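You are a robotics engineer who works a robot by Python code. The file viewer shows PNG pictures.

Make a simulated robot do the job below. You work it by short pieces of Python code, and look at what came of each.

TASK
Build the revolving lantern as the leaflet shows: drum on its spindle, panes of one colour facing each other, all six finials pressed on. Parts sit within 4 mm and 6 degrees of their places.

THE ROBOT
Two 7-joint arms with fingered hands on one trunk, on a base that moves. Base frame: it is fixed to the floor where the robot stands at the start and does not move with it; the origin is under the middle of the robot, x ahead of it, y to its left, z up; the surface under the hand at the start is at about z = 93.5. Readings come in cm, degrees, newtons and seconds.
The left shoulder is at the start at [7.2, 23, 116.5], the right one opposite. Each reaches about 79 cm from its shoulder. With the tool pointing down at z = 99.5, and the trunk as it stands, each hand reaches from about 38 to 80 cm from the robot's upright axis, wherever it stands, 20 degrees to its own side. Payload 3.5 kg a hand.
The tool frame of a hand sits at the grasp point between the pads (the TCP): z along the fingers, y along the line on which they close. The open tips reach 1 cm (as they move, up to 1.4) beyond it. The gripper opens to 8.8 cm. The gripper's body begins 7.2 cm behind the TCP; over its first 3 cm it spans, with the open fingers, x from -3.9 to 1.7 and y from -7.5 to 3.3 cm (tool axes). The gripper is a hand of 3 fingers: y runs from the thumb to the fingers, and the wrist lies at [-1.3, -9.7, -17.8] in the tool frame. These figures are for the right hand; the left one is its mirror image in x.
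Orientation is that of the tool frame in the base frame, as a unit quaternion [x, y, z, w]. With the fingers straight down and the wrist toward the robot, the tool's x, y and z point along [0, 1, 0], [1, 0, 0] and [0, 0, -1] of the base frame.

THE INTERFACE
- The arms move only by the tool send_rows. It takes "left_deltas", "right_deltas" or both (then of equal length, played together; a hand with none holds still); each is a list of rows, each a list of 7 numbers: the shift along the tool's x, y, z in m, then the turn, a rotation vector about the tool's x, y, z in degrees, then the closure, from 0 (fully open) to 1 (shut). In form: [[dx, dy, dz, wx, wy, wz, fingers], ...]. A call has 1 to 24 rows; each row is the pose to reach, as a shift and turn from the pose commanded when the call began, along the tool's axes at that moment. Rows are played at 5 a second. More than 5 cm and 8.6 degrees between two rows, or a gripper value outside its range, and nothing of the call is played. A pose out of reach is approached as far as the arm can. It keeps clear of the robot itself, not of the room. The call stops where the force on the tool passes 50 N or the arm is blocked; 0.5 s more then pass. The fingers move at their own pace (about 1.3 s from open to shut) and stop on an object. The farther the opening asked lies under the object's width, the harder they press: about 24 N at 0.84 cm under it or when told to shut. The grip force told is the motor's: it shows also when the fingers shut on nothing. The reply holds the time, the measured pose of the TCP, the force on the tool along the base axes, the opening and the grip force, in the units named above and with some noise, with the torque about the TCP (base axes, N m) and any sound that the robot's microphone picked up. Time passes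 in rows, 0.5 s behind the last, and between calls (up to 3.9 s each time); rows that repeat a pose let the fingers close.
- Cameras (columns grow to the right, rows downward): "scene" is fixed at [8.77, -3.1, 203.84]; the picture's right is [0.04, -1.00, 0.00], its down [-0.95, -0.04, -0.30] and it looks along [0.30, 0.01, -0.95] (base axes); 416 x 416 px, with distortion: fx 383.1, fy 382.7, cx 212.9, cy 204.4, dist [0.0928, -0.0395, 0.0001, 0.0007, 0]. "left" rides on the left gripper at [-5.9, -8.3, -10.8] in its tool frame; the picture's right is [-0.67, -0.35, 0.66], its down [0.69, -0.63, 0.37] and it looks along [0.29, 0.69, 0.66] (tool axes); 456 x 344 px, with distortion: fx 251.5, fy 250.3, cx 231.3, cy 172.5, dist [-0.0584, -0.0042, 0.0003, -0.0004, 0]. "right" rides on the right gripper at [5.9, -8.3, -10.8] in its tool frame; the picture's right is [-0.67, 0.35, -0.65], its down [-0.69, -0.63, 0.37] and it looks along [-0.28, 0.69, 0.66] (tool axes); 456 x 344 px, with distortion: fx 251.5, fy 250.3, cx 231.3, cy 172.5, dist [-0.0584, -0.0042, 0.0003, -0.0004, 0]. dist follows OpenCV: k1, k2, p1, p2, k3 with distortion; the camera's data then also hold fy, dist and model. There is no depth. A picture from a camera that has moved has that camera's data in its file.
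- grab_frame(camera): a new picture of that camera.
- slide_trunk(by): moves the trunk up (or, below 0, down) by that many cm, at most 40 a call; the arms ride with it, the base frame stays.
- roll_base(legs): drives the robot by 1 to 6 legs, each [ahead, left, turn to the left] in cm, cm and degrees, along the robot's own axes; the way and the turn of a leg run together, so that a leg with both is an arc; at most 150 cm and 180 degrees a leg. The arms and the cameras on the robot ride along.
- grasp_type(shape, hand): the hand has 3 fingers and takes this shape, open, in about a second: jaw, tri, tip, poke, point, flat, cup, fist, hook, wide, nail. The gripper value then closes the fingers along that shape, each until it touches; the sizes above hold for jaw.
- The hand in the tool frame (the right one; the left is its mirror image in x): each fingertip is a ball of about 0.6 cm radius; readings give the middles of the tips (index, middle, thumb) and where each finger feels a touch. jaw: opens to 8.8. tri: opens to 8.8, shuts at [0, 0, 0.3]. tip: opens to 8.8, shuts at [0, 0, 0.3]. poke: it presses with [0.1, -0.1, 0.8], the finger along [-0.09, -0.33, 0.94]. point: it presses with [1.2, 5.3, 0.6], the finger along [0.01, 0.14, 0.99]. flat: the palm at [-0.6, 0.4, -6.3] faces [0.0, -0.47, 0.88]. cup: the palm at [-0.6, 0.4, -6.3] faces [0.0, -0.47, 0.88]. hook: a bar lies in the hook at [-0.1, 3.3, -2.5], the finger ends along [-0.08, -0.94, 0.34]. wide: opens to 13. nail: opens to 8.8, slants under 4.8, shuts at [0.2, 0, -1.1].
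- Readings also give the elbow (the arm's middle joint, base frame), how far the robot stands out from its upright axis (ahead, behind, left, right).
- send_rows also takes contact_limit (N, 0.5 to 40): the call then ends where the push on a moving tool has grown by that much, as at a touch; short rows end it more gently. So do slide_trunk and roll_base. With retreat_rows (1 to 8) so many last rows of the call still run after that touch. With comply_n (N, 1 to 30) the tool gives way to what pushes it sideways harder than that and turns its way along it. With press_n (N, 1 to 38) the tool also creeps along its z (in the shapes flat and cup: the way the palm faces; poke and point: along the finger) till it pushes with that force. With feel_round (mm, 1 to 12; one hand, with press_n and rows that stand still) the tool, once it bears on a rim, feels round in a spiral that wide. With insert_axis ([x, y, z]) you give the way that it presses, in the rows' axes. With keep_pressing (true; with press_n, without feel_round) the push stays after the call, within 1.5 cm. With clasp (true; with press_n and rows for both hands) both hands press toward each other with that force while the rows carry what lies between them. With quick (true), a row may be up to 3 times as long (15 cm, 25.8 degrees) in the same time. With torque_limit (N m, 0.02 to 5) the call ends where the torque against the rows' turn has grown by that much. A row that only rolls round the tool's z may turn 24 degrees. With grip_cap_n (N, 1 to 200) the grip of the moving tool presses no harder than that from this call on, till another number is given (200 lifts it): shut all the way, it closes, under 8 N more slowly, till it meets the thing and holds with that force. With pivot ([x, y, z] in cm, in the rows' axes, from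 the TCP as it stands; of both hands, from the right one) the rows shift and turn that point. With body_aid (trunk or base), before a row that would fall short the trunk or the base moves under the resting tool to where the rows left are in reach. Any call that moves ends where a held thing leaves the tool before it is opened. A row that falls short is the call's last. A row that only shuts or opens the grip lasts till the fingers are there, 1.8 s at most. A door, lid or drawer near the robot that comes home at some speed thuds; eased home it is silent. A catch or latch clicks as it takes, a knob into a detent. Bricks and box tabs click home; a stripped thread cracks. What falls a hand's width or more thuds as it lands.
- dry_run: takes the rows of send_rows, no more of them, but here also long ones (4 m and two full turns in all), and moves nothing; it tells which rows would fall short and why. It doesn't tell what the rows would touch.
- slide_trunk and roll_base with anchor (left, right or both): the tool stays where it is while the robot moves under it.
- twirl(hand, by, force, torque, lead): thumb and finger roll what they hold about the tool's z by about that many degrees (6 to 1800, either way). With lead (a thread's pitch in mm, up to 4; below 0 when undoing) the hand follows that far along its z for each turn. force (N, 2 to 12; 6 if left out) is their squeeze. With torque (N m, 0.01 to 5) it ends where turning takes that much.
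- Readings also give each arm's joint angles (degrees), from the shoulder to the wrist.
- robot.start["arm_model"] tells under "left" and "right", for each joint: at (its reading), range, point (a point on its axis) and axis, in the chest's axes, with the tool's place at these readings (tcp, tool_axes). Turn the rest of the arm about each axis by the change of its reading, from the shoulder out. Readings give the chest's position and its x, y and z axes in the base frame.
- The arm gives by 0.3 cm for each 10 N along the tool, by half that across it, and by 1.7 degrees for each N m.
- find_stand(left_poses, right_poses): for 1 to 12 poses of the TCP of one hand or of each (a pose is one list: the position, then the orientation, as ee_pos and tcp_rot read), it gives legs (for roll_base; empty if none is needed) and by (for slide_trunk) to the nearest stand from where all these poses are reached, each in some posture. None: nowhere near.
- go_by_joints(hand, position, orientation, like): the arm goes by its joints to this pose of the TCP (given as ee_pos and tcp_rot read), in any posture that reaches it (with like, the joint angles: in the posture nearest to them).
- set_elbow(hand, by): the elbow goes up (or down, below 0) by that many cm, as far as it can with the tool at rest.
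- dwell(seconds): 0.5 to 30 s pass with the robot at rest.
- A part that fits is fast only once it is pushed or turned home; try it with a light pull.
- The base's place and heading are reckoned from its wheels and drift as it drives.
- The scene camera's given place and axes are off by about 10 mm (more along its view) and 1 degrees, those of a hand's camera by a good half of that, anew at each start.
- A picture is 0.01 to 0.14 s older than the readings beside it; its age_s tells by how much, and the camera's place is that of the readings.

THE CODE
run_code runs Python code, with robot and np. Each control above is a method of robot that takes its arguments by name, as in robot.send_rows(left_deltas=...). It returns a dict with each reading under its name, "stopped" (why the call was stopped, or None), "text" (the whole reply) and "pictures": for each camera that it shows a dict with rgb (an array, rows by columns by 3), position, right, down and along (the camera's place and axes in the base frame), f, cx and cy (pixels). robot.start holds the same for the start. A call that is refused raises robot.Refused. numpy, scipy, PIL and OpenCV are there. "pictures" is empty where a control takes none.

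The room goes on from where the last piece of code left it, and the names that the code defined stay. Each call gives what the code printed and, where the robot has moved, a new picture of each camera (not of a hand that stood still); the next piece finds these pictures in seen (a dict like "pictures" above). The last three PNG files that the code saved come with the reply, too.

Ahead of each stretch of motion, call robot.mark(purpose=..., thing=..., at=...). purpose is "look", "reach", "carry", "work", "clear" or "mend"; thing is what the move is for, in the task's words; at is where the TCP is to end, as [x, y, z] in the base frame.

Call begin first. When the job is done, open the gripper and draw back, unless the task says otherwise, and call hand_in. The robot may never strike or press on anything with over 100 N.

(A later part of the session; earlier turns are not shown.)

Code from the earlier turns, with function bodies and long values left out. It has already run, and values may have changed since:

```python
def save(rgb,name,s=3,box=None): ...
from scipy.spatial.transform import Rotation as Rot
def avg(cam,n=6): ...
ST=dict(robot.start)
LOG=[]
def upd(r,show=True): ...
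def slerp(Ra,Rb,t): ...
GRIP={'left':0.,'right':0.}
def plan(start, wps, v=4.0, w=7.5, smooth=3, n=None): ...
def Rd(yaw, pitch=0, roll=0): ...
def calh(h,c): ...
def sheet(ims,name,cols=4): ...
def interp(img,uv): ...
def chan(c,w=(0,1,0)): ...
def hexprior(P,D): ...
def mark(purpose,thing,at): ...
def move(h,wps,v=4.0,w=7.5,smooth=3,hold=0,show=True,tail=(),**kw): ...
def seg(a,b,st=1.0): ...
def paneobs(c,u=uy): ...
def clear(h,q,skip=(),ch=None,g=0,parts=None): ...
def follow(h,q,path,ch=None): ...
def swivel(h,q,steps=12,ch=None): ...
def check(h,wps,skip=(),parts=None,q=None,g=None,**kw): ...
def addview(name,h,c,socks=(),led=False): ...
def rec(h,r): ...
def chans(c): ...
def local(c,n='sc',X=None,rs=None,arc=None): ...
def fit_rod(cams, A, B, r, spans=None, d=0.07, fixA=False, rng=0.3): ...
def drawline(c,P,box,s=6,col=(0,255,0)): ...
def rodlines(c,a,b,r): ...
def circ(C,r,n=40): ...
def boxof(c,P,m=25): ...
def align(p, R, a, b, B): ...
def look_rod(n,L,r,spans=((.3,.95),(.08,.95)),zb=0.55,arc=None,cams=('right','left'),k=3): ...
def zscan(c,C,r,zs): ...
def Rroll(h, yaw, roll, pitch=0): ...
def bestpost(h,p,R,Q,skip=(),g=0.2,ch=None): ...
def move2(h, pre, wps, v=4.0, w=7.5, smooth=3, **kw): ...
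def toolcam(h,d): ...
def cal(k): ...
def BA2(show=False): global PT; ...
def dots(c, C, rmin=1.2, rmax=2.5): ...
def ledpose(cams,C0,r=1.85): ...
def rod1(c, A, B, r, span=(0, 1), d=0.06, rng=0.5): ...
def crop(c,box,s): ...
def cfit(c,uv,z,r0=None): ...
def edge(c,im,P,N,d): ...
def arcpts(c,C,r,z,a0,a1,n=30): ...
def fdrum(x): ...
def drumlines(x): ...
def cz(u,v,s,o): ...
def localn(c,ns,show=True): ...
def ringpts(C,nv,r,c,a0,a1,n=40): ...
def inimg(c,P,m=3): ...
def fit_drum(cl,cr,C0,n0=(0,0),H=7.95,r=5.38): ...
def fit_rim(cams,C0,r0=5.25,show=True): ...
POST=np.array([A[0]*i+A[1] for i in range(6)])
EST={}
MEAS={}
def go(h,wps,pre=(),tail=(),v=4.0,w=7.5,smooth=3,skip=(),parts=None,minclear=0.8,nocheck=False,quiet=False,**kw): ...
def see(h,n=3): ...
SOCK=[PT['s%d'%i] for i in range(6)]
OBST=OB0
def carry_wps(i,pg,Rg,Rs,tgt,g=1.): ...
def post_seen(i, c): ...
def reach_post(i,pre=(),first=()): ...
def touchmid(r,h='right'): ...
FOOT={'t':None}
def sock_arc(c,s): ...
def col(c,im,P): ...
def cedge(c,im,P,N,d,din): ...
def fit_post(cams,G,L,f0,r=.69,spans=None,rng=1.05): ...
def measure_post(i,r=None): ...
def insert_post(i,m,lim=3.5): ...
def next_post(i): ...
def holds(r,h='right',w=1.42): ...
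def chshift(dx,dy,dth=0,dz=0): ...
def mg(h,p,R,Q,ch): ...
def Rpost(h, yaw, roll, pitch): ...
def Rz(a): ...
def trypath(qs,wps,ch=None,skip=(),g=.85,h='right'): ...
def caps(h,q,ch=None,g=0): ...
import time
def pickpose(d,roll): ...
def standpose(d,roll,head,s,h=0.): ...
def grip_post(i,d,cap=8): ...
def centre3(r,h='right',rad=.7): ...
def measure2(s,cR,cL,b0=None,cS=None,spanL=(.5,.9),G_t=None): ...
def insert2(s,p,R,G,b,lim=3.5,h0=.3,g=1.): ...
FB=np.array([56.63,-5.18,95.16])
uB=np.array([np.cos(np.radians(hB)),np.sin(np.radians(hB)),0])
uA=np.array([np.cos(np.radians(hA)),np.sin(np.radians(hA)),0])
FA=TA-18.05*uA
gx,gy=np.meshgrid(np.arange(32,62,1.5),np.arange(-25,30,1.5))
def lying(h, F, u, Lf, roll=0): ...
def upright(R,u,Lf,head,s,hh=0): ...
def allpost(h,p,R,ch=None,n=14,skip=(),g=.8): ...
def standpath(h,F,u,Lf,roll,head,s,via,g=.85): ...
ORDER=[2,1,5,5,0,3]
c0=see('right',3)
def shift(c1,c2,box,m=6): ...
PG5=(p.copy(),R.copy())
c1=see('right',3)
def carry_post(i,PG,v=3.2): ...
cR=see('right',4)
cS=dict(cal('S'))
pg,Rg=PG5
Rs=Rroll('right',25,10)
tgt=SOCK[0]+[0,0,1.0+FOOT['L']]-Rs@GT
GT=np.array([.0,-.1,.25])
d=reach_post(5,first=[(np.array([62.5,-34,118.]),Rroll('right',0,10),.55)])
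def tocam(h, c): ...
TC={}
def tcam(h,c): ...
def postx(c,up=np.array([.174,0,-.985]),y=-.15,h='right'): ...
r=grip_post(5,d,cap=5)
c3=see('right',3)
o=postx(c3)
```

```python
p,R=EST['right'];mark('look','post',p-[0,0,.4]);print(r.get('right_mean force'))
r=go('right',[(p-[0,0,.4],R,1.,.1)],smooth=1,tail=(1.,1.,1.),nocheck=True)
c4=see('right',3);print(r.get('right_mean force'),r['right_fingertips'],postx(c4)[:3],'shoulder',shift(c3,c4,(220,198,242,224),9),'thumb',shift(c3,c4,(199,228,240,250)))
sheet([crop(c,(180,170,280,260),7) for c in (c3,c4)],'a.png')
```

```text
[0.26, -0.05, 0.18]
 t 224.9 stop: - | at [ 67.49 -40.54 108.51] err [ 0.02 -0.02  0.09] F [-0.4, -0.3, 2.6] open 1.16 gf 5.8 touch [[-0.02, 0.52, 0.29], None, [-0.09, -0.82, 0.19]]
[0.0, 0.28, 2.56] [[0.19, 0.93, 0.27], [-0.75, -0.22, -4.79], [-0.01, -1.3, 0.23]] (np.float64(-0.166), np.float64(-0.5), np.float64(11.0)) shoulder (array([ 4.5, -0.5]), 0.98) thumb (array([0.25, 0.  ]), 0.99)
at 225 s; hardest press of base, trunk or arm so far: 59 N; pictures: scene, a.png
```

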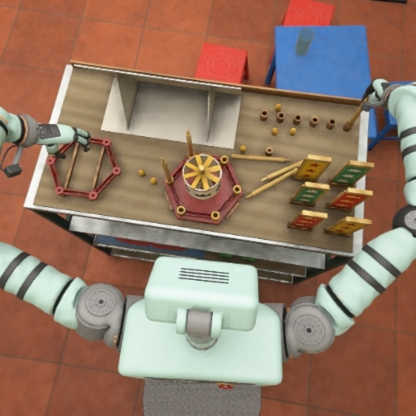

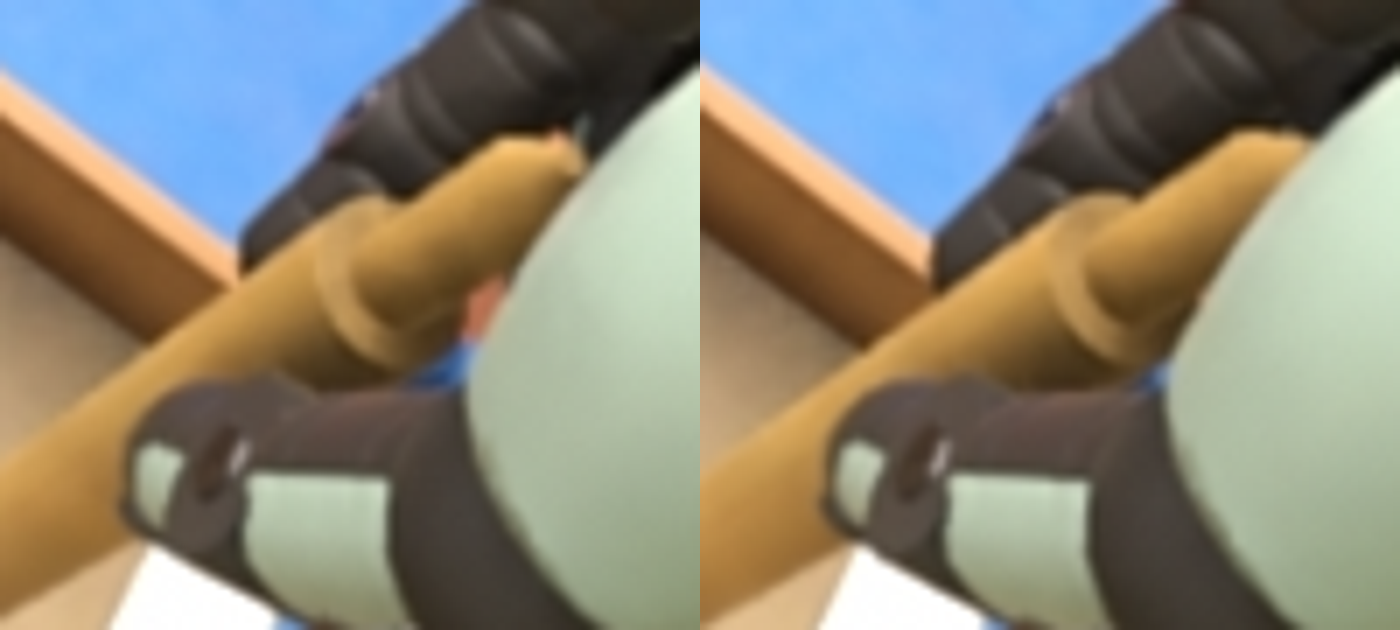

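```python
p,R=EST['right'];G=p+R@np.array([-.05,0,.25])+[0,0,.15]
Q=Rot.from_rotvec(R[:,1]*np.radians(10)).as_matrix()
R2=Q@R if (Q@R)[2,0]>R[2,0] else Q.T@R
p2=G-R2@np.array([-.05,0,.25])
r=go('right',[(p2,R2,1.)],w=2.5,smooth=1,tail=(1.,),nocheck=True)
c5=see('right',3);up=MEAS['right'][1].T@[0,0,1.];o=postx(c5,up);print(up,r.get('right_mean force'),r['right_fingertips'],o[:3],'thumb',shift(c4,c5,(199,228,240,250)))
sheet([postx(c4)[3],o[3]],'a.png')
```

```text
t 226.2 stop: - | at [ 67.46 -40.69 108.31] err [-0.01 -0.11 -0.29] F [0.4, -0.2, 0.7] open 1.09 gf 4.6 touch [[0.0, 0.5, 0.33], None, [0.05, -0.77, 0.2]]
[ 0.34  0.   -0.94] None [[0.19, 0.93, 0.27], [-0.75, -0.22, -4.79], [0.07, -1.34, 0.24]] (np.float64(-0.17), np.float64(-0.9), np.float64(10.3)) thumb (array([-1.25, -1.12]), 0.95)
at 226 s; hardest press of base, trunk or arm so far: 59 N; pictures: scene, right, a.png
```

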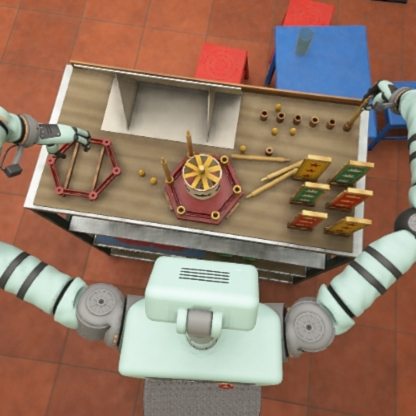

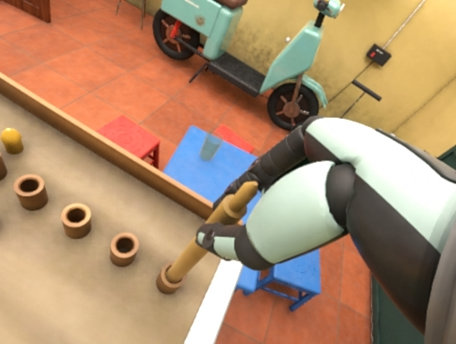

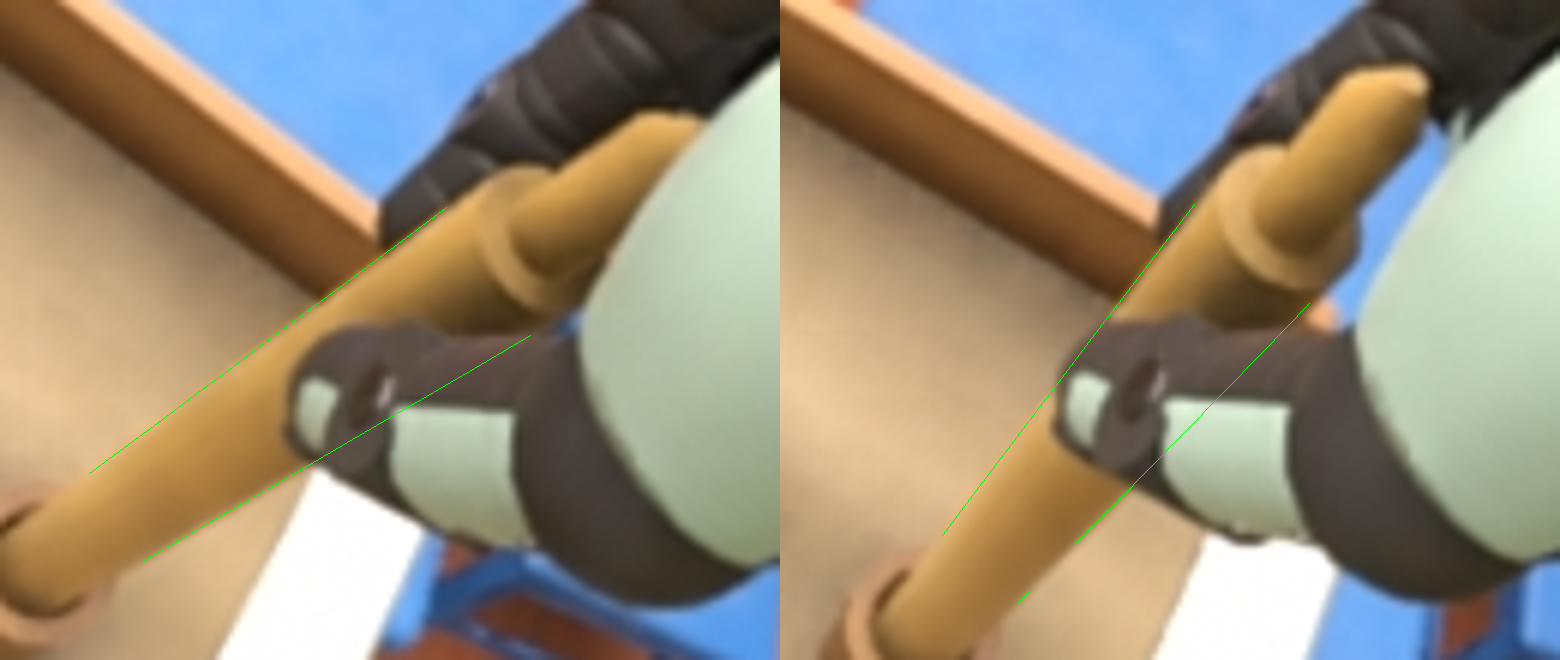

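```python
p,R=EST['right']
r=go('right',[(p-[0,0,.3],R,1.,.1)],smooth=1,tail=(1.,1.),nocheck=True)
c6=see('right',3);up=MEAS['right'][1].T@[0,0,1.];o=postx(c6,up);print(up,r.get('right_mean force'),r['right_fingertips'],o[:3],'thumb',shift(c5,c6,(199,228,240,250)))
sheet([postx(c5,up)[3],o[3]],'a.png')
```

```text
t 227.7 stop: - | at [ 67.51 -40.54 108.11] err [ 0.04  0.08 -0.09] F [0.7, 1.5, 1.7] open 1.01 gf 5.1 touch [[-0.22, 0.45, 0.23], [-0.4, 0.41, -2.51], [-0.21, -0.66, 0.1]]
[ 0.34  0.   -0.94] [0.91, 2.19, 0.94] [[0.06, 0.68, 0.22], [-0.68, -0.3, -4.57], [0.11, -1.12, 0.17]] (np.float64(-0.646), np.float64(-2.6), np.float64(9.4)) thumb (array([ 1.12, -2.75]), 0.98)
at 228 s; hardest press of base, trunk or arm so far: 59 N; pictures: scene, right, a.png
```

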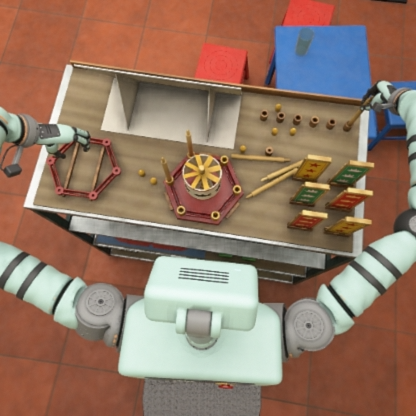

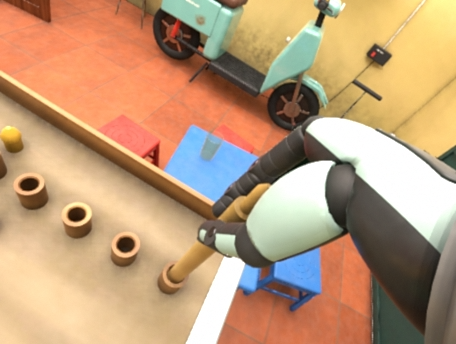

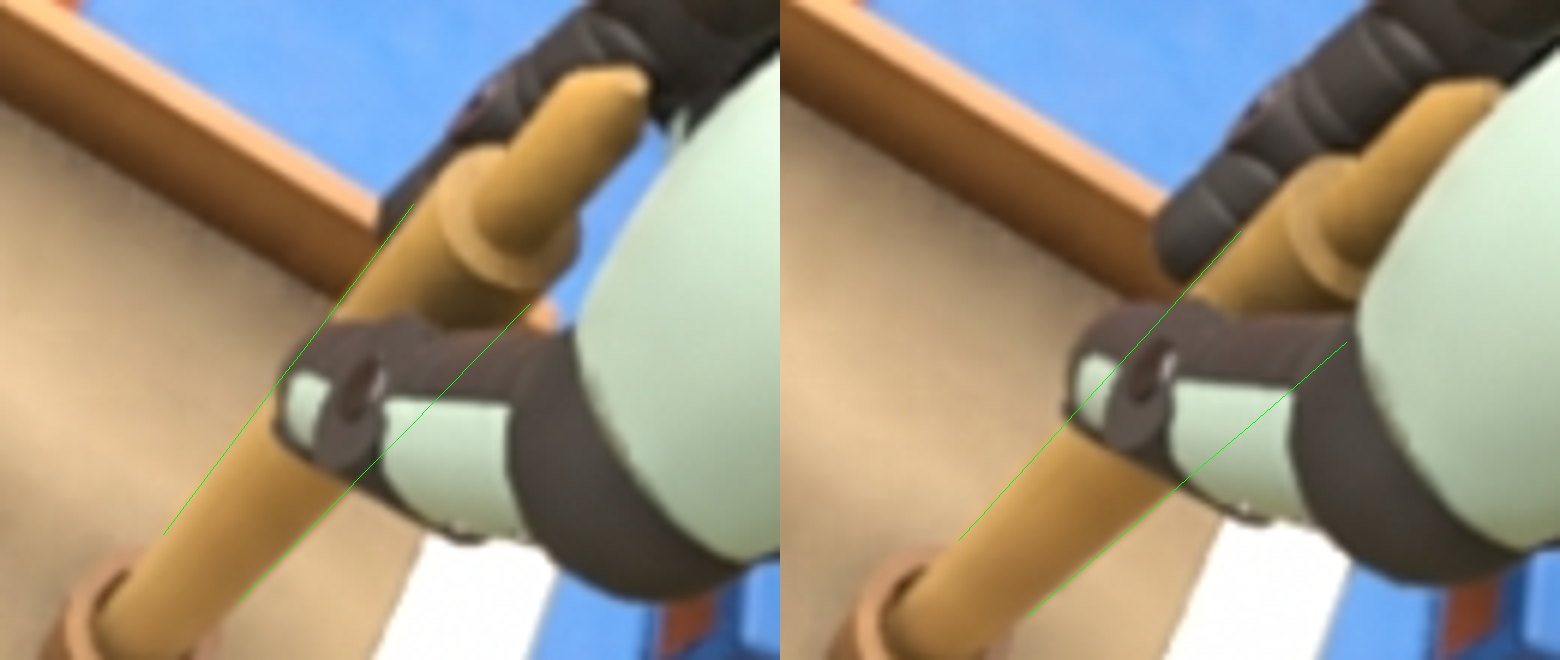

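```python
GT=np.array([-.15,-.06,.3])
Rg=Rd(-5);pg=np.r_[POST[5,:2]+[.05,-.15],108.6]-Rg@GT
mark('reach','post',pg)
p,R=EST['right']
r=go('right',[(p+[0,0,.2],R,.6)],pre=(.6,),smooth=1,nocheck=True)
r=upd(robot.grasp_type(shape='jaw',hand='right'));GRIP['right']=0.
r=go('right',[(pg,Rg,.64)],w=4,smooth=2,tail=(.64,),skip=('p6',))
c=see('right',4);top=post_seen(5,c);p,R=MEAS['right'];pt=R.T@(np.r_[top[:2],(p+R@GT)[2]]-p);print('post in tool',pt,r['right_fingertips'],postx(c,R.T@[0,0,1.],y=pt[1])[:3])
```

```text
t 229.5 stop: - | at [ 67.43 -40.58 108.53] err [-0.05  0.01  0.16] F [-0.3, -0.3, -0.3] open 3.6 gf 0.0 touch None
plan 7 rows, clear (np.float64(5.7), 'upper', 'Y2') margin 29 dq 4
 t 232.4 stop: - | at [ 67.28 -40.42 108.78] err [-0.07 -0.06 -0.12] F [0.0, 0.9, -0.7] open 3.03 gf 0.1 touch None
  post sideways [0.01 0.03] depth 0.07 scores 10.0 5.9 -> offset [ 0.05 -0.05]
post in tool [0.01 0.   0.3 ] [[0.43, 1.91, 0.27], [-0.87, 2.18, 0.32], [0.03, -2.2, 0.31]] (np.float64(0.023), np.float64(0.2), np.float64(12.2))
at 232 s; hardest press of base, trunk or arm so far: 59 N; pictures: scene, right, a.png
```

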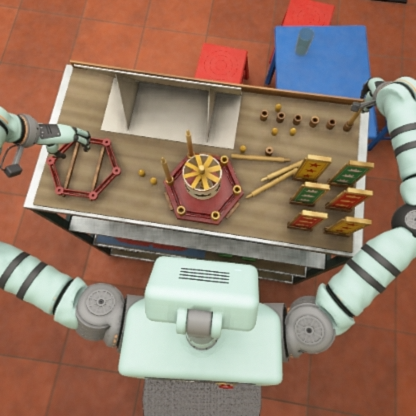

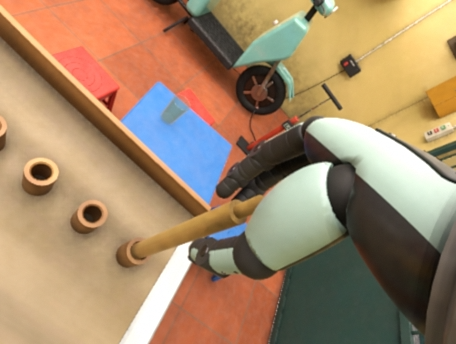

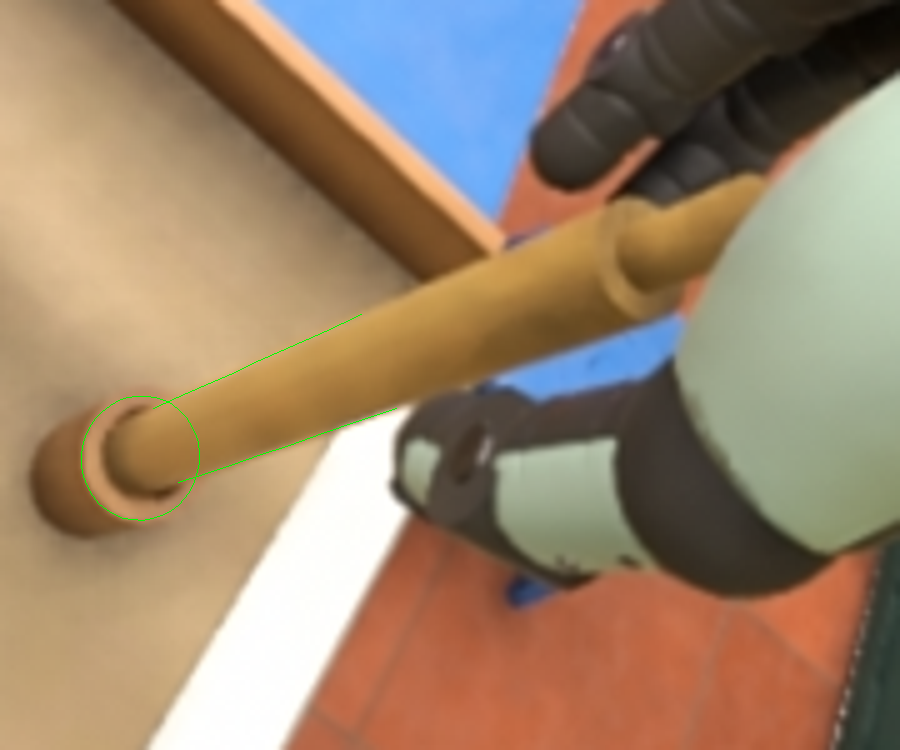

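```python
p,R=EST['right']
r=go('right',[(p+R[:,0]*.11,R,.76)],smooth=1,tail=(.86,1.,1.,1.),nocheck=True,grip_cap_n=3.5)
print(r['right_fingertips'])
c7=see('right',3);up=MEAS['right'][1].T@[0,0,1.];o=postx(c7,up,y=-.05);print(o[:3]);o[3].save('a.png')
```

```text
t 234.3 stop: - | at [ 67.28 -40.4  108.77] err [-0.05 -0.12 -0.09] F [-0.1, -0.8, -0.4] open 0.63 gf 3.1 touch [[0.18, 0.52, 0.38], [-0.84, 0.73, 0.48], [0.01, -0.54, 0.21]]
[[0.49, 0.74, 0.37], [-0.9, 1.09, 0.44], [0.06, -1.04, 0.2]]
(np.float64(-0.234), np.float64(-0.7), np.float64(11.6))
at 234 s; hardest press of base, trunk or arm so far: 59 N; pictures: scene, right, a.png
```

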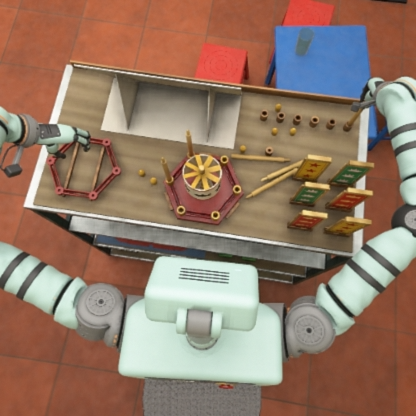

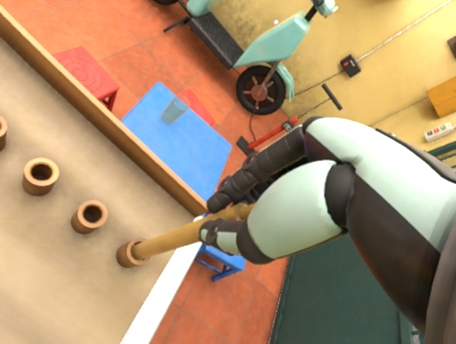

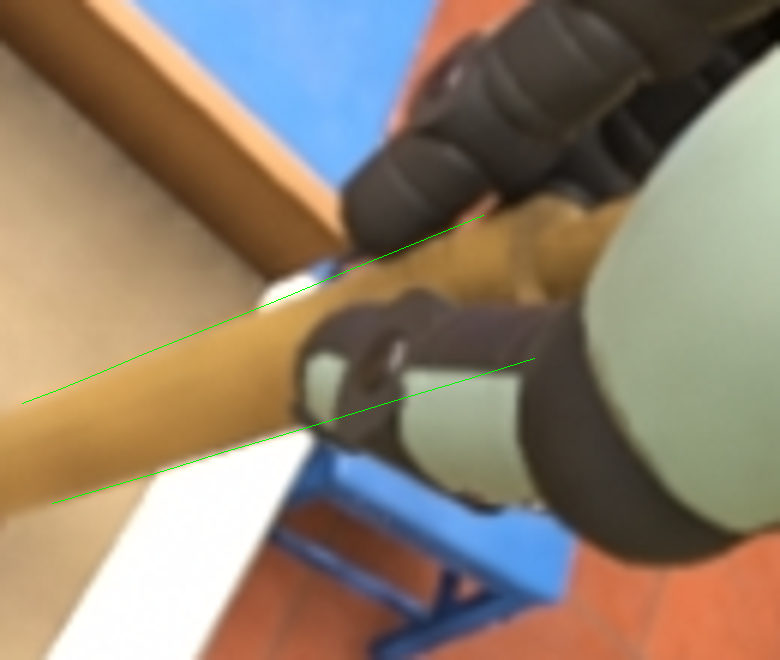

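```python
p,R=EST['right'];mark('look','post',p-[0,0,.4])
r=go('right',[(p-[0,0,.4],R,1.,.14)],smooth=1,tail=(1.,1.),nocheck=True)
print(r.get('right_mean force'),r['right_fingertips'])
c8=see('right',3);up=MEAS['right'][1].T@[0,0,1.];o2=postx(c8,up,y=-.05);print(o2[:3],'thumb',shift(c7,c8,(199,222,240,246)),'index',shift(c7,c8,(205,190,230,212)));sheet([o[3],o2[3]],'a.png')
```

```text
t 235.4 stop: - | at [ 67.24 -40.11 108.42] err [-0.08  0.21 -0.01] F [0.6, 0.3, 1.0] open 0.59 gf 2.7 touch [None, [-0.78, 0.75, 0.42], [-0.34, -0.45, 0.17]]
[0.1, 0.16, 1.02] [[0.52, 0.61, 0.29], [-0.9, 1.09, 0.44], [0.05, -0.9, 0.19]]
(np.float64(-0.53), np.float64(-1.8), np.float64(11.1)) thumb (array([ 0.12, -1.12]), 0.9) index (array([0.  , 1.62]), 0.87)
at 235 s; hardest press of base, trunk or arm so far: 59 N; pictures: scene, right, a.png
```

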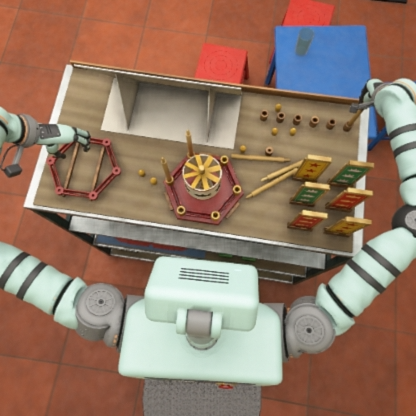

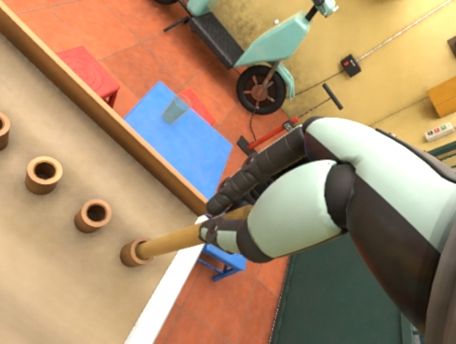

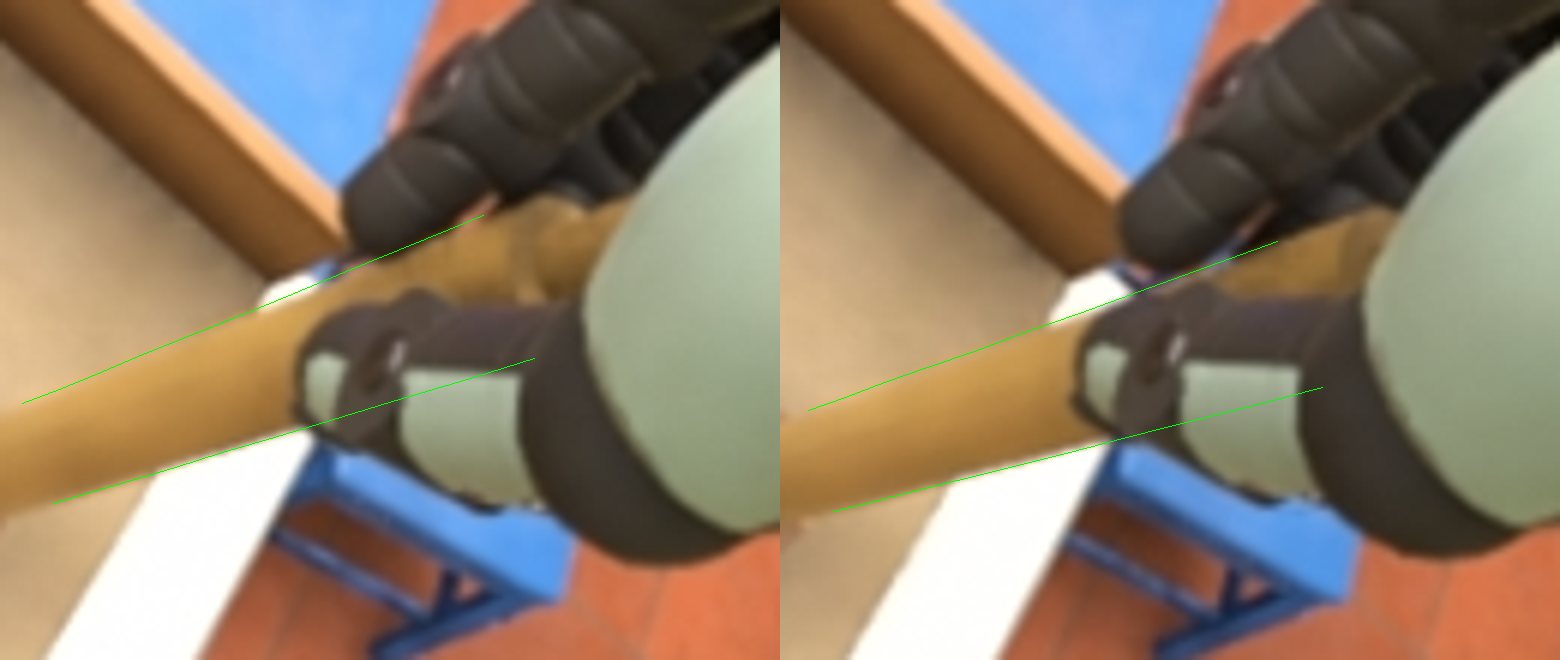

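```python
p,R=EST['right'];tg=p+[0,0,.4]-R[:,0]*.3;mark('reach','post',tg)
r=go('right',[(tg,R,.66)],pre=(.66,),smooth=1,tail=(.66,),nocheck=True)
c=see('right',4);top=post_seen(5,c);p,R=MEAS['right'];pt=R.T@(np.r_[top[:2],(p+R@GT)[2]]-p);print('post in tool',pt,r['right_fingertips'],postx(c,R.T@[0,0,1.],y=pt[1])[:3])
```

```text
t 237.2 stop: - | at [ 67.31 -40.62 108.88] err [ 0.05 -0.07  0.06] F [-0.7, -0.2, 0.5] open 3.02 gf 0.1 touch None
  post sideways [0.   0.02] depth 0.26 scores 10.1 5.5 -> offset [ 0.21 -0.16]
post in tool [0.11 0.11 0.3 ] [[0.55, 2.11, 0.26], [-1.01, 2.09, 0.33], [-0.01, -2.12, 0.23]] (np.float64(0.115), np.float64(0.2), np.float64(13.2))
at 237 s; hardest press of base, trunk or arm so far: 59 N; pictures: scene, right, a.png
```

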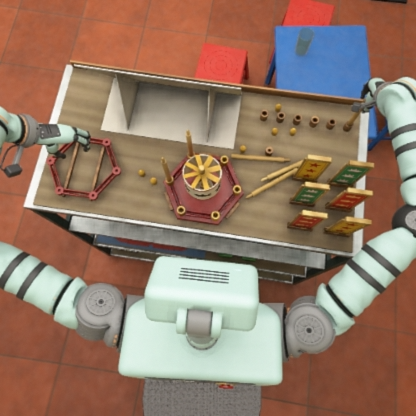

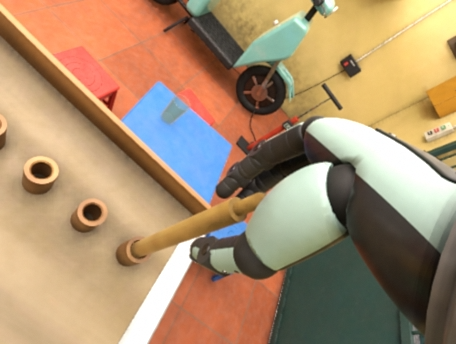

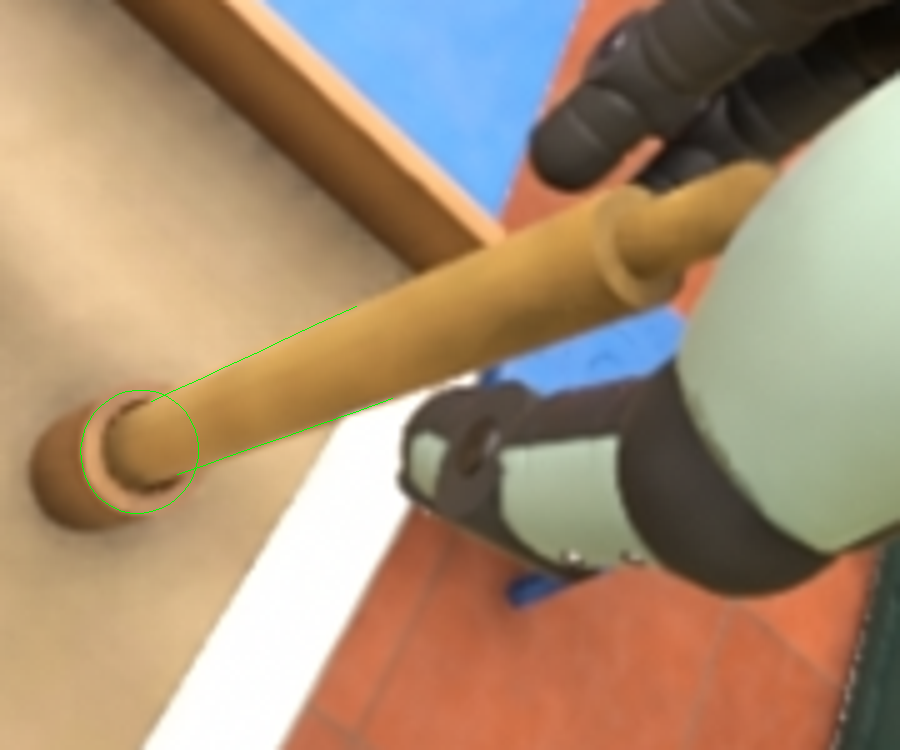

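```python
p,R=EST['right']
r=go('right',[(p+R[:,1]*.08,R,.76)],smooth=1,tail=(.86,1.,1.,1.),nocheck=True,grip_cap_n=3.5)
print(r['right_fingertips'])
c7=see('right',3);up=MEAS['right'][1].T@[0,0,1.];o=postx(c7,up,y=-.05);print(o[:3]);o[3].save('a.png')
```

```text
t 239.7 stop: - | at [ 67.46 -40.51 108.85] err [0.11 0.07 0.  ] F [0.1, 0.3, 0.3] open 0.82 gf 3.1 touch [[0.29, 0.74, 0.37], None, [0.03, -0.68, 0.33]]
[[0.49, 1.14, 0.21], [-0.85, 0.86, 0.31], [0.03, -1.1, 0.28]]
(np.float64(0.279), np.float64(0.8), np.float64(11.9))
at 240 s; hardest press of base, trunk or arm so far: 59 N; pictures: scene, right, a.png
```

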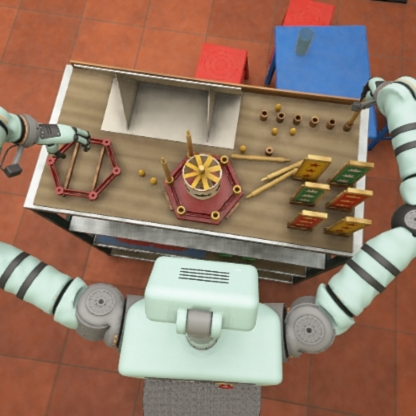

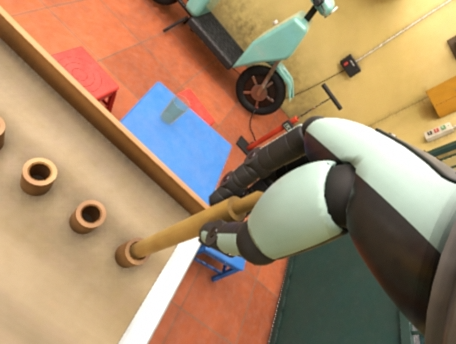

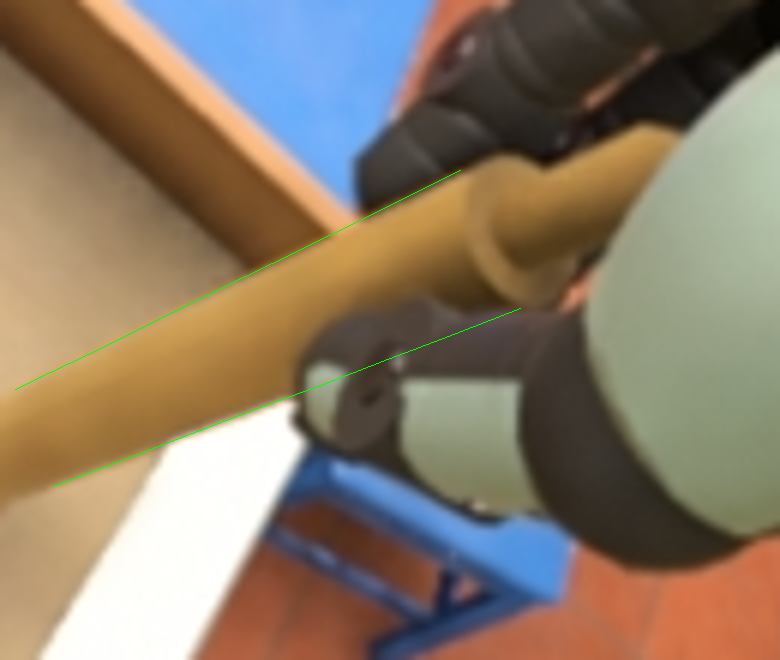

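```python
p,R=EST['right'];mark('look','post',p-[0,0,.4])
r=go('right',[(p-[0,0,.4],R,1.,.14)],smooth=1,tail=(1.,1.),nocheck=True)
print(r.get('right_mean force'),r['right_fingertips'])
c8=see('right',3);up=MEAS['right'][1].T@[0,0,1.];o2=postx(c8,up,y=-.05);print(o2[:3],'thumb',shift(c7,c8,(199,222,240,246)),'index',shift(c7,c8,(208,185,228,200)));sheet([o[3],o2[3]],'a.png')
```

```text
t 240.9 stop: - | at [ 67.36 -40.55 108.53] err [-0.03  0.01  0.08] F [0.6, -0.1, 0.3] open 0.84 gf 2.9 touch [[0.43, 0.67, 0.29], [-0.51, 0.57, 0.31], [0.05, -0.6, 0.08]]
[0.13, 0.37, 1.02] [[0.49, 1.14, 0.21], [-0.85, 0.86, 0.31], [0.02, -1.03, 0.19]]
(np.float64(0.238), np.float64(0.1), np.float64(12.1)) thumb (array([ 0.25, -0.25]), 0.99) index (array([0.  , 0.38]), 1.0)
at 241 s; hardest press of base, trunk or arm so far: 59 N; pictures: scene, right, a.png
```

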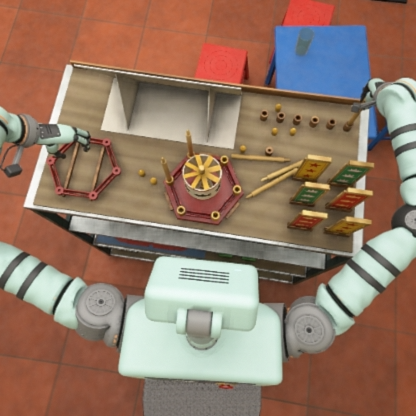

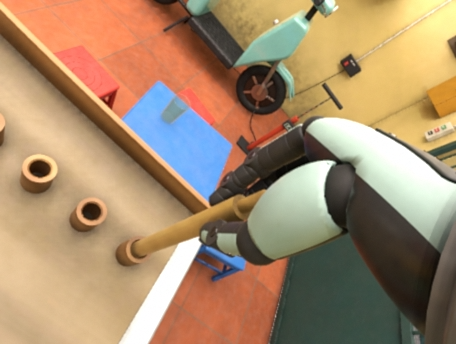

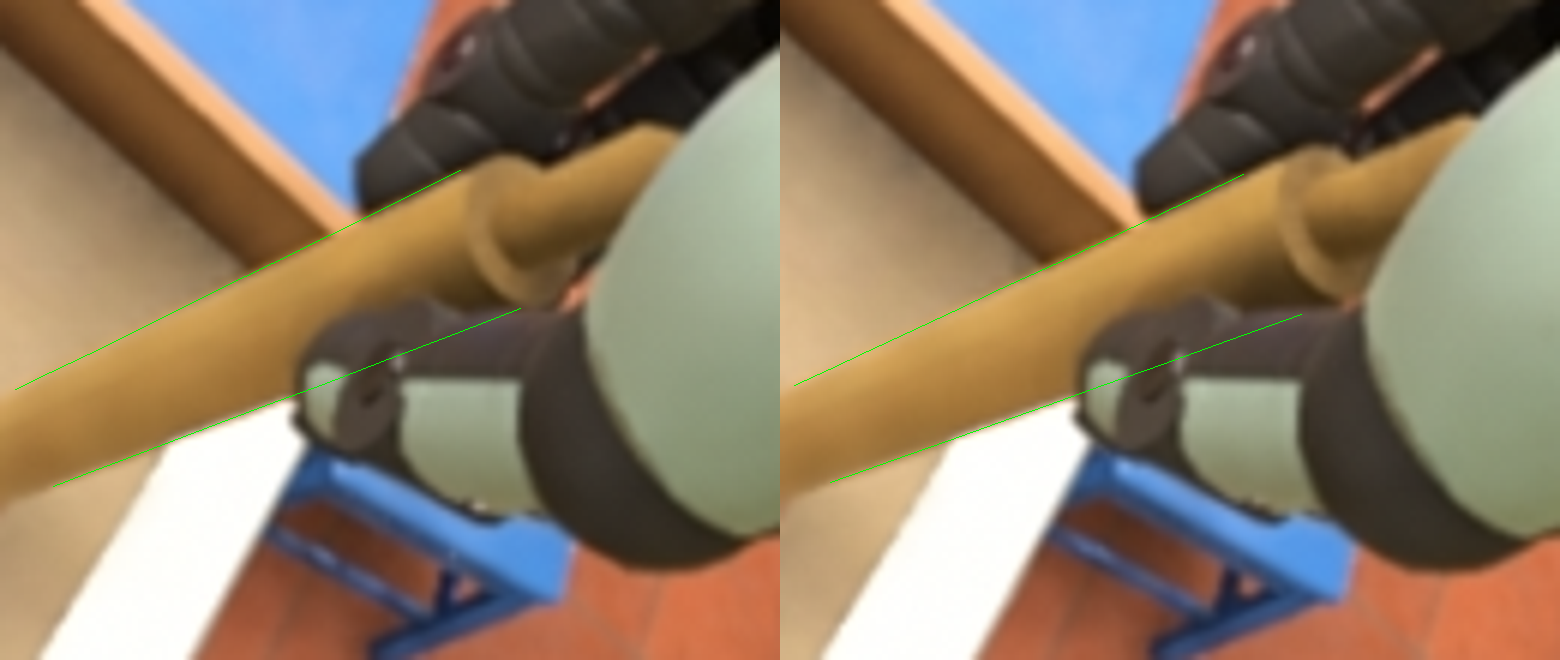

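```python
PG6=(EST['right'][0].copy(),EST['right'][1].copy())
OB0=dict(OBST);OB0.pop('p6',None)
OBs=dict(OB0);OBs['table']=np.c_[gx.ravel(),gy.ravel(),gx.ravel()*0+94.45]
for s in (0,): OBs['q%d'%s]=seg(SOCK[s],SOCK[s]+[0,0,15.3])
OBST.clear();OBST.update(OBs)
GN=np.array([0,0,.3])
t0=time.time()
for dx,dy in [(0,0),(-8,0),(-8,6),(-15,5)]:
    ch=chshift(dx,dy)
    for roll in (38,):
        p0,R0=lying('right',FA,uA,8.5,roll)
        b=bestpost('right',p0,R0,np.array([139,60,-125,131,75,-57,88.]),g=.8,ch=ch,skip=('table',))
        print(dx,dy,'pick',None if b is None else (b[0],b[1].round(),b[2],b[3]))
        if b is None: continue
        for s,hd_ in [(5,60),(5,80),(5,100),(4,80),(4,105),(3,100),(3,125)]:
            _,_,w=standpath('right',FA,uA,8.5,roll,hd_,s,(43,-14) if s!=3 else (33,-12))
            r=trypath(b[1],w,ch,skip=('table','s%d'%s))
            if r['err']<.15 and r['mg']>2: print('     ',s,hd_,r)
print(time.time()-t0)
```

```text
0 0 pick (np.float64(0.7), array([ 139.,   45., -142.,  133.,   53.,  -67.,  111.]), (np.float64(0.7), 'fore2', 'R1'), 5)
      5 100 {'err': np.float64(0.02), 'mg': 3, 'dq': 13, 'cl': (np.float64(-1.2), 'wrist', 'R1'), 'q': array([ 114.,   83., -107.,  132.,   55.,  -13.,  120.]), 'n': 16}
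      3 125 {'err': np.float64(0.02), 'mg': 4, 'dq': 9, 'cl': (np.float64(-1.4), 'body', 'drum'), 'q': array([ 129.,   51., -116.,  123.,  113.,    8.,   58.]), 'n': 16}
-8 0 pick (np.float64(0.9), array([ 134.,   44., -141.,  116.,   53.,  -54.,   97.]), (np.float64(0.9), 'fore2', 'R1'), 6)
      5 80 {'err': np.float64(0.01), 'mg': 6, 'dq': 9, 'cl': (np.float64(-0.6), 'wrist', 'R1'), 'q': array([ 114.,   74., -105.,  125.,   40.,  -33.,  157.]), 'n': 17}
      5 100 {'err': np.float64(0.02), 'mg': 3, 'dq': 12, 'cl': (np.float64(-1.2), 'wrist', 'R1'), 'q': array([ 116.,   73., -112.,  113.,  131.,   -6.,   43.]), 'n': 16}
      4 105 {'err': np.float64(0.02), 'mg': 4, 'dq': 11, 'cl': (np.float64(1.0), 'fing', 'drum'), 'q': array([ 143.,   57., -141.,  127.,  115.,   22.,   58.]), 'n': 16}
      3 100 {'err': np.float64(0.01), 'mg': 6, 'dq': 10, 'cl': (np.float64(-1.3), 'fing', 'drum'), 'q': array([112.,  52., -95., 121.,  44., -34., 153.]), 'n': 16}
      3 125 {'err': np.float64(0.01), 'mg': 3, 'dq': 16, 'cl': (np.float64(-1.4), 'body', 'drum'), 'q': array([110.,  51., -97., 105., 145., -16.,  29.]), 'n': 16}
-8 6 pick (np.float64(0.9), array([ 132.,   55., -143.,  118.,   46.,  -52.,   91.]), (np.float64(1.0), 'fore2', 'R1'), 4)
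      5 80 {'err': np.float64(0.01), 'mg': 3, 'dq': 11, 'cl': (np.float64(-0.6), 'wrist', 'R1'), 'q': array([ 115.,   84., -110.,  125.,   42.,  -23.,  145.]), 'n': 17}
-15 5 pick (np.float64(1.5), array([ 128.,   48., -141.,  100.,   52.,  -41.,   80.]), (np.float64(1.6), 'fore2', 'R1'), 6)
      5 80 {'err': np.float64(0.02), 'mg': 4, 'dq': 16, 'cl': (np.float64(-0.6), 'wrist', 'R1'), 'q': array([ 112.,   74., -108.,  108.,   56.,  -17.,  129.]), 'n': 17}
      4 80 {'err': np.float64(0.02), 'mg': 5, 'dq': 13, 'cl': (np.float64(1.7), 'wrist', 'R1'), 'q': array([ 113.,   74., -104.,  127.,   41.,  -37.,  159.]), 'n': 17}
11.944565296173096
at 241 s; hardest press of base, trunk or arm so far: 59 N; pictures: none, as the robot has not moved
```

```python
t0=time.time()
for dx,dy in [(-8,-15),(-15,-15),(-15,-25),(-20,-28)]:
    ch=chshift(dx,dy)
    for roll in (20,):
        p0,R0=lying('left',FB,uB,8.3,roll)
        b=bestpost('left',p0,R0,np.array([124,22,-129,71,107,-40,84.]),g=.8,ch=ch,skip=('table',))
        print(dx,dy,'pick',None if b is None else (b[0],b[1].round(),b[2],b[3]))
        if b is None: continue
        for s,hd_ in [(5,-35),(5,-60),(4,-50),(4,-75),(4,-100),(3,-60),(3,-90)]:
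            _,_,w=standpath('left',FB,uB,8.3,roll,hd_,s,(44,-14) if s!=3 else (30,-14))
            r=trypath(b[1],w,ch,skip=('table','s%d'%s),h='left')
            if r['err']<.15 and r['mg']>2: print('     ',s,hd_,r)
print(time.time()-t0)
```

```text
-8 -15 pick (np.float64(0.8), array([ 130.,    8., -143.,   62.,  126.,  -50.,   75.]), (np.float64(0.1), 'fing2', 'hs'), 4)
-15 -15 pick None
-15 -25 pick (np.float64(0.8), array([ 120.,   17., -142.,   50.,  125.,  -48.,   57.]), (np.float64(0.1), 'fing2', 'hs'), 5)
-20 -28 pick None
6.419835567474365
at 241 s; hardest press of base, trunk or arm so far: 59 N; pictures: none, as the robot has not moved
```

```python
OBST.clear();OBST.update(OB0)
GT=np.array([.18,.02,.25]);pg,Rg=PG6;L=(pg+Rg@GT)[2]-94.5;FOOT['L']=L;s=3;ORDER[5]=3
Rs=Rd(45);tgt=SOCK[s]+[0,0,1.2+L]-Rs@GT;zc=pg[2]+7.2
via=[(63,-36),(58,-25),(52.5,-16),(45,-10),(37.5,-4),(35.3,3)]
w=[(pg+[0,0,3],Rg,1.,1.2),(pg+[0,0,6.5],Rg,1.,1.8)]+[(np.r_[xy,zc],slerp(Rg,Rs,(k+1)/7),1.) for k,xy in enumerate(via)]+[(tgt+[0,0,1.],Rs,1.,2.),(tgt,Rs,1.,.8)]
mark('carry','post',tgt-[0,0,4])
path=plan((pg,Rg,1.),w,2.8,7.5,5);print(len(path),L);print(np.array([x[0] for x in path[:10]]))
check('right',w,v=2.8,smooth=5)
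```

```text
33 13.724025156068294
[[ 67.38 -40.55 108.71]
 [ 67.38 -40.55 109.18]
 [ 67.38 -40.55 109.94]
 [ 67.38 -40.55 111.06]
 [ 67.2  -40.36 112.38]
 [ 66.64 -39.78 113.54]
 [ 65.73 -38.79 114.51]
 [ 64.59 -37.3  115.19]
 [ 63.22 -35.31 115.51]
 [ 61.8  -33.   115.62]]
check right rows 33 ikerr 0.02 margin 18 dq 6 clear (np.float64(5.5), 'thumb', 'Y1') q [143.  45. -93. 114. 116. -58.  75.] elbow [ 28. -27. 138.]
at 241 s; hardest press of base, trunk or arm so far: 59 N; pictures: none, as the robot has not moved
```

```python
r=go('right',w[:5],v=3.0,smooth=5)
c9=see('right',3);up=MEAS['right'][1].T@[0,0,1.];o3=postx(c9,up,y=-.05);print(o3[:3],r['right_fingertips'],'shoulder',shift(c8,c9,(226,192,246,220)),'thumb',shift(c8,c9,(199,222,240,246)));sheet([o2[3],o3[3]],'a.png')
```

```text
plan 19 rows, clear (np.float64(5.5), 'thumb', 'Y1') margin 34 dq 7
 t 244.0 stop: stopped in row 14 (right hand): the held thing left the tool; the commanded | at [ 59.17 -28.2  115.7 ] err [  6.67 -12.2    0.03] F [-0.7, -1.0, -0.8] open 0.0 gf 3.2 touch None
  | stopped in row 14 (right hand): the held thing left the tool; the commanded pose is now the measured one
(np.float64(-0.269), np.float64(-3.0), np.float64(7.1)) [[0.52, 0.53, 0.25], [-0.96, 0.29, 0.37], [-0.01, -0.58, 0.16]] shoulder (array([1.5 , 2.75]), 0.02) thumb (array([ 4.75, -6.  ]), 0.45)
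at 244 s; hardest press of base, trunk or arm so far: 59 N; pictures: scene, right, a.png
```

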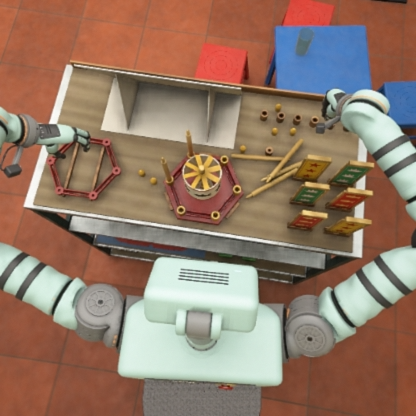

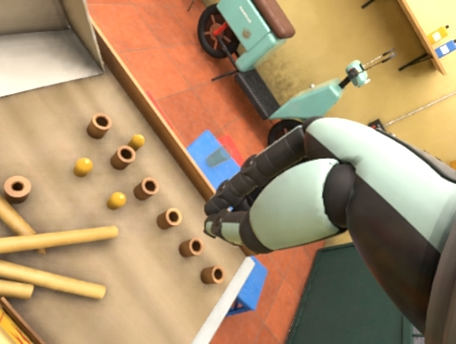

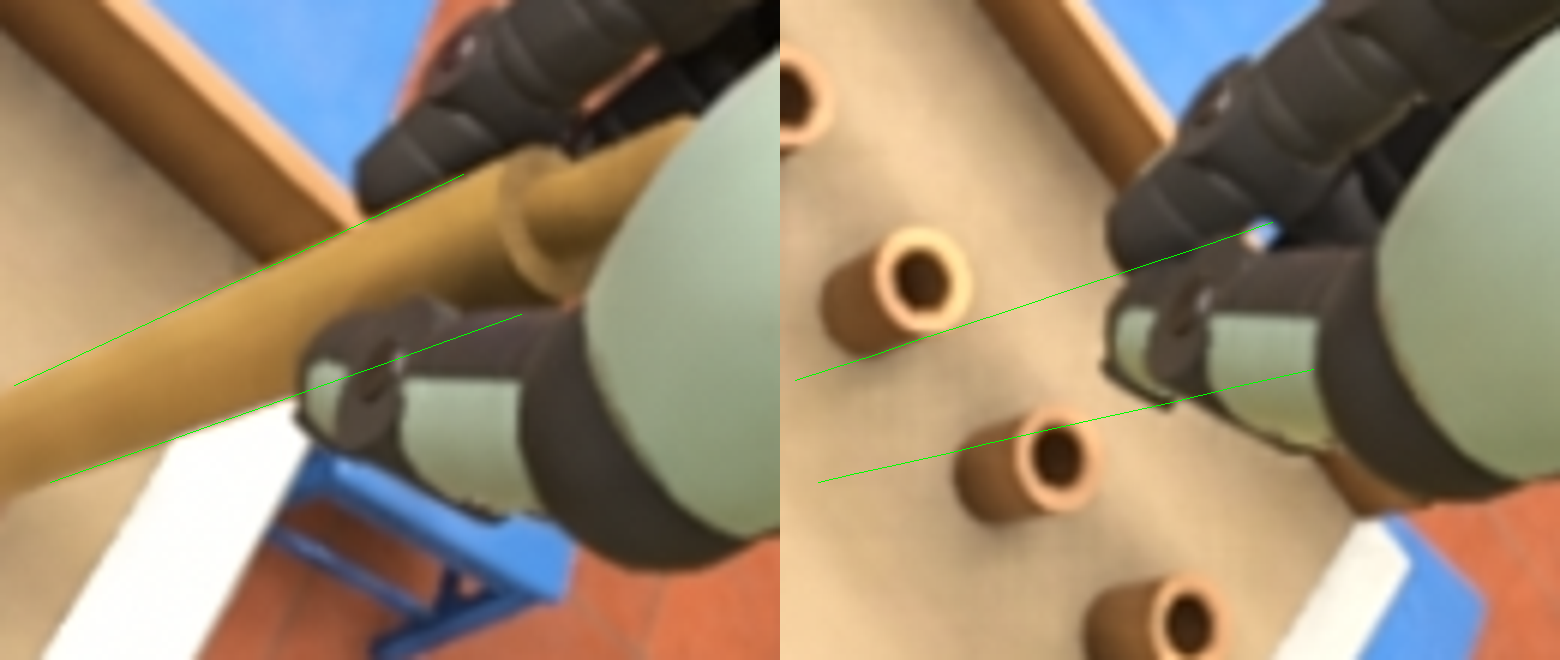

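```python
cR=see('right',4);cS=dict(cal('S'));cS['rgb']=avg('scene',6)['rgb'];cL=see('left',4)
save(cR['rgb'],'a.png',5,(0,130,200,344));save(cS['rgb'],'b.png',9,(215,115,325,215))
print(LOG[-1]['right_joint angles'],LOG[-2]['right_joint angles'])
```

```text
[129.1, 77.6, -106.0, 89.1, 121.0, -69.5, 48.4] [113.5, 70.5, -106.4, 60.2, 123.4, -61.4, 33.2]
at 244 s; hardest press of base, trunk or arm so far: 59 N; pictures: a.png, b.png
```

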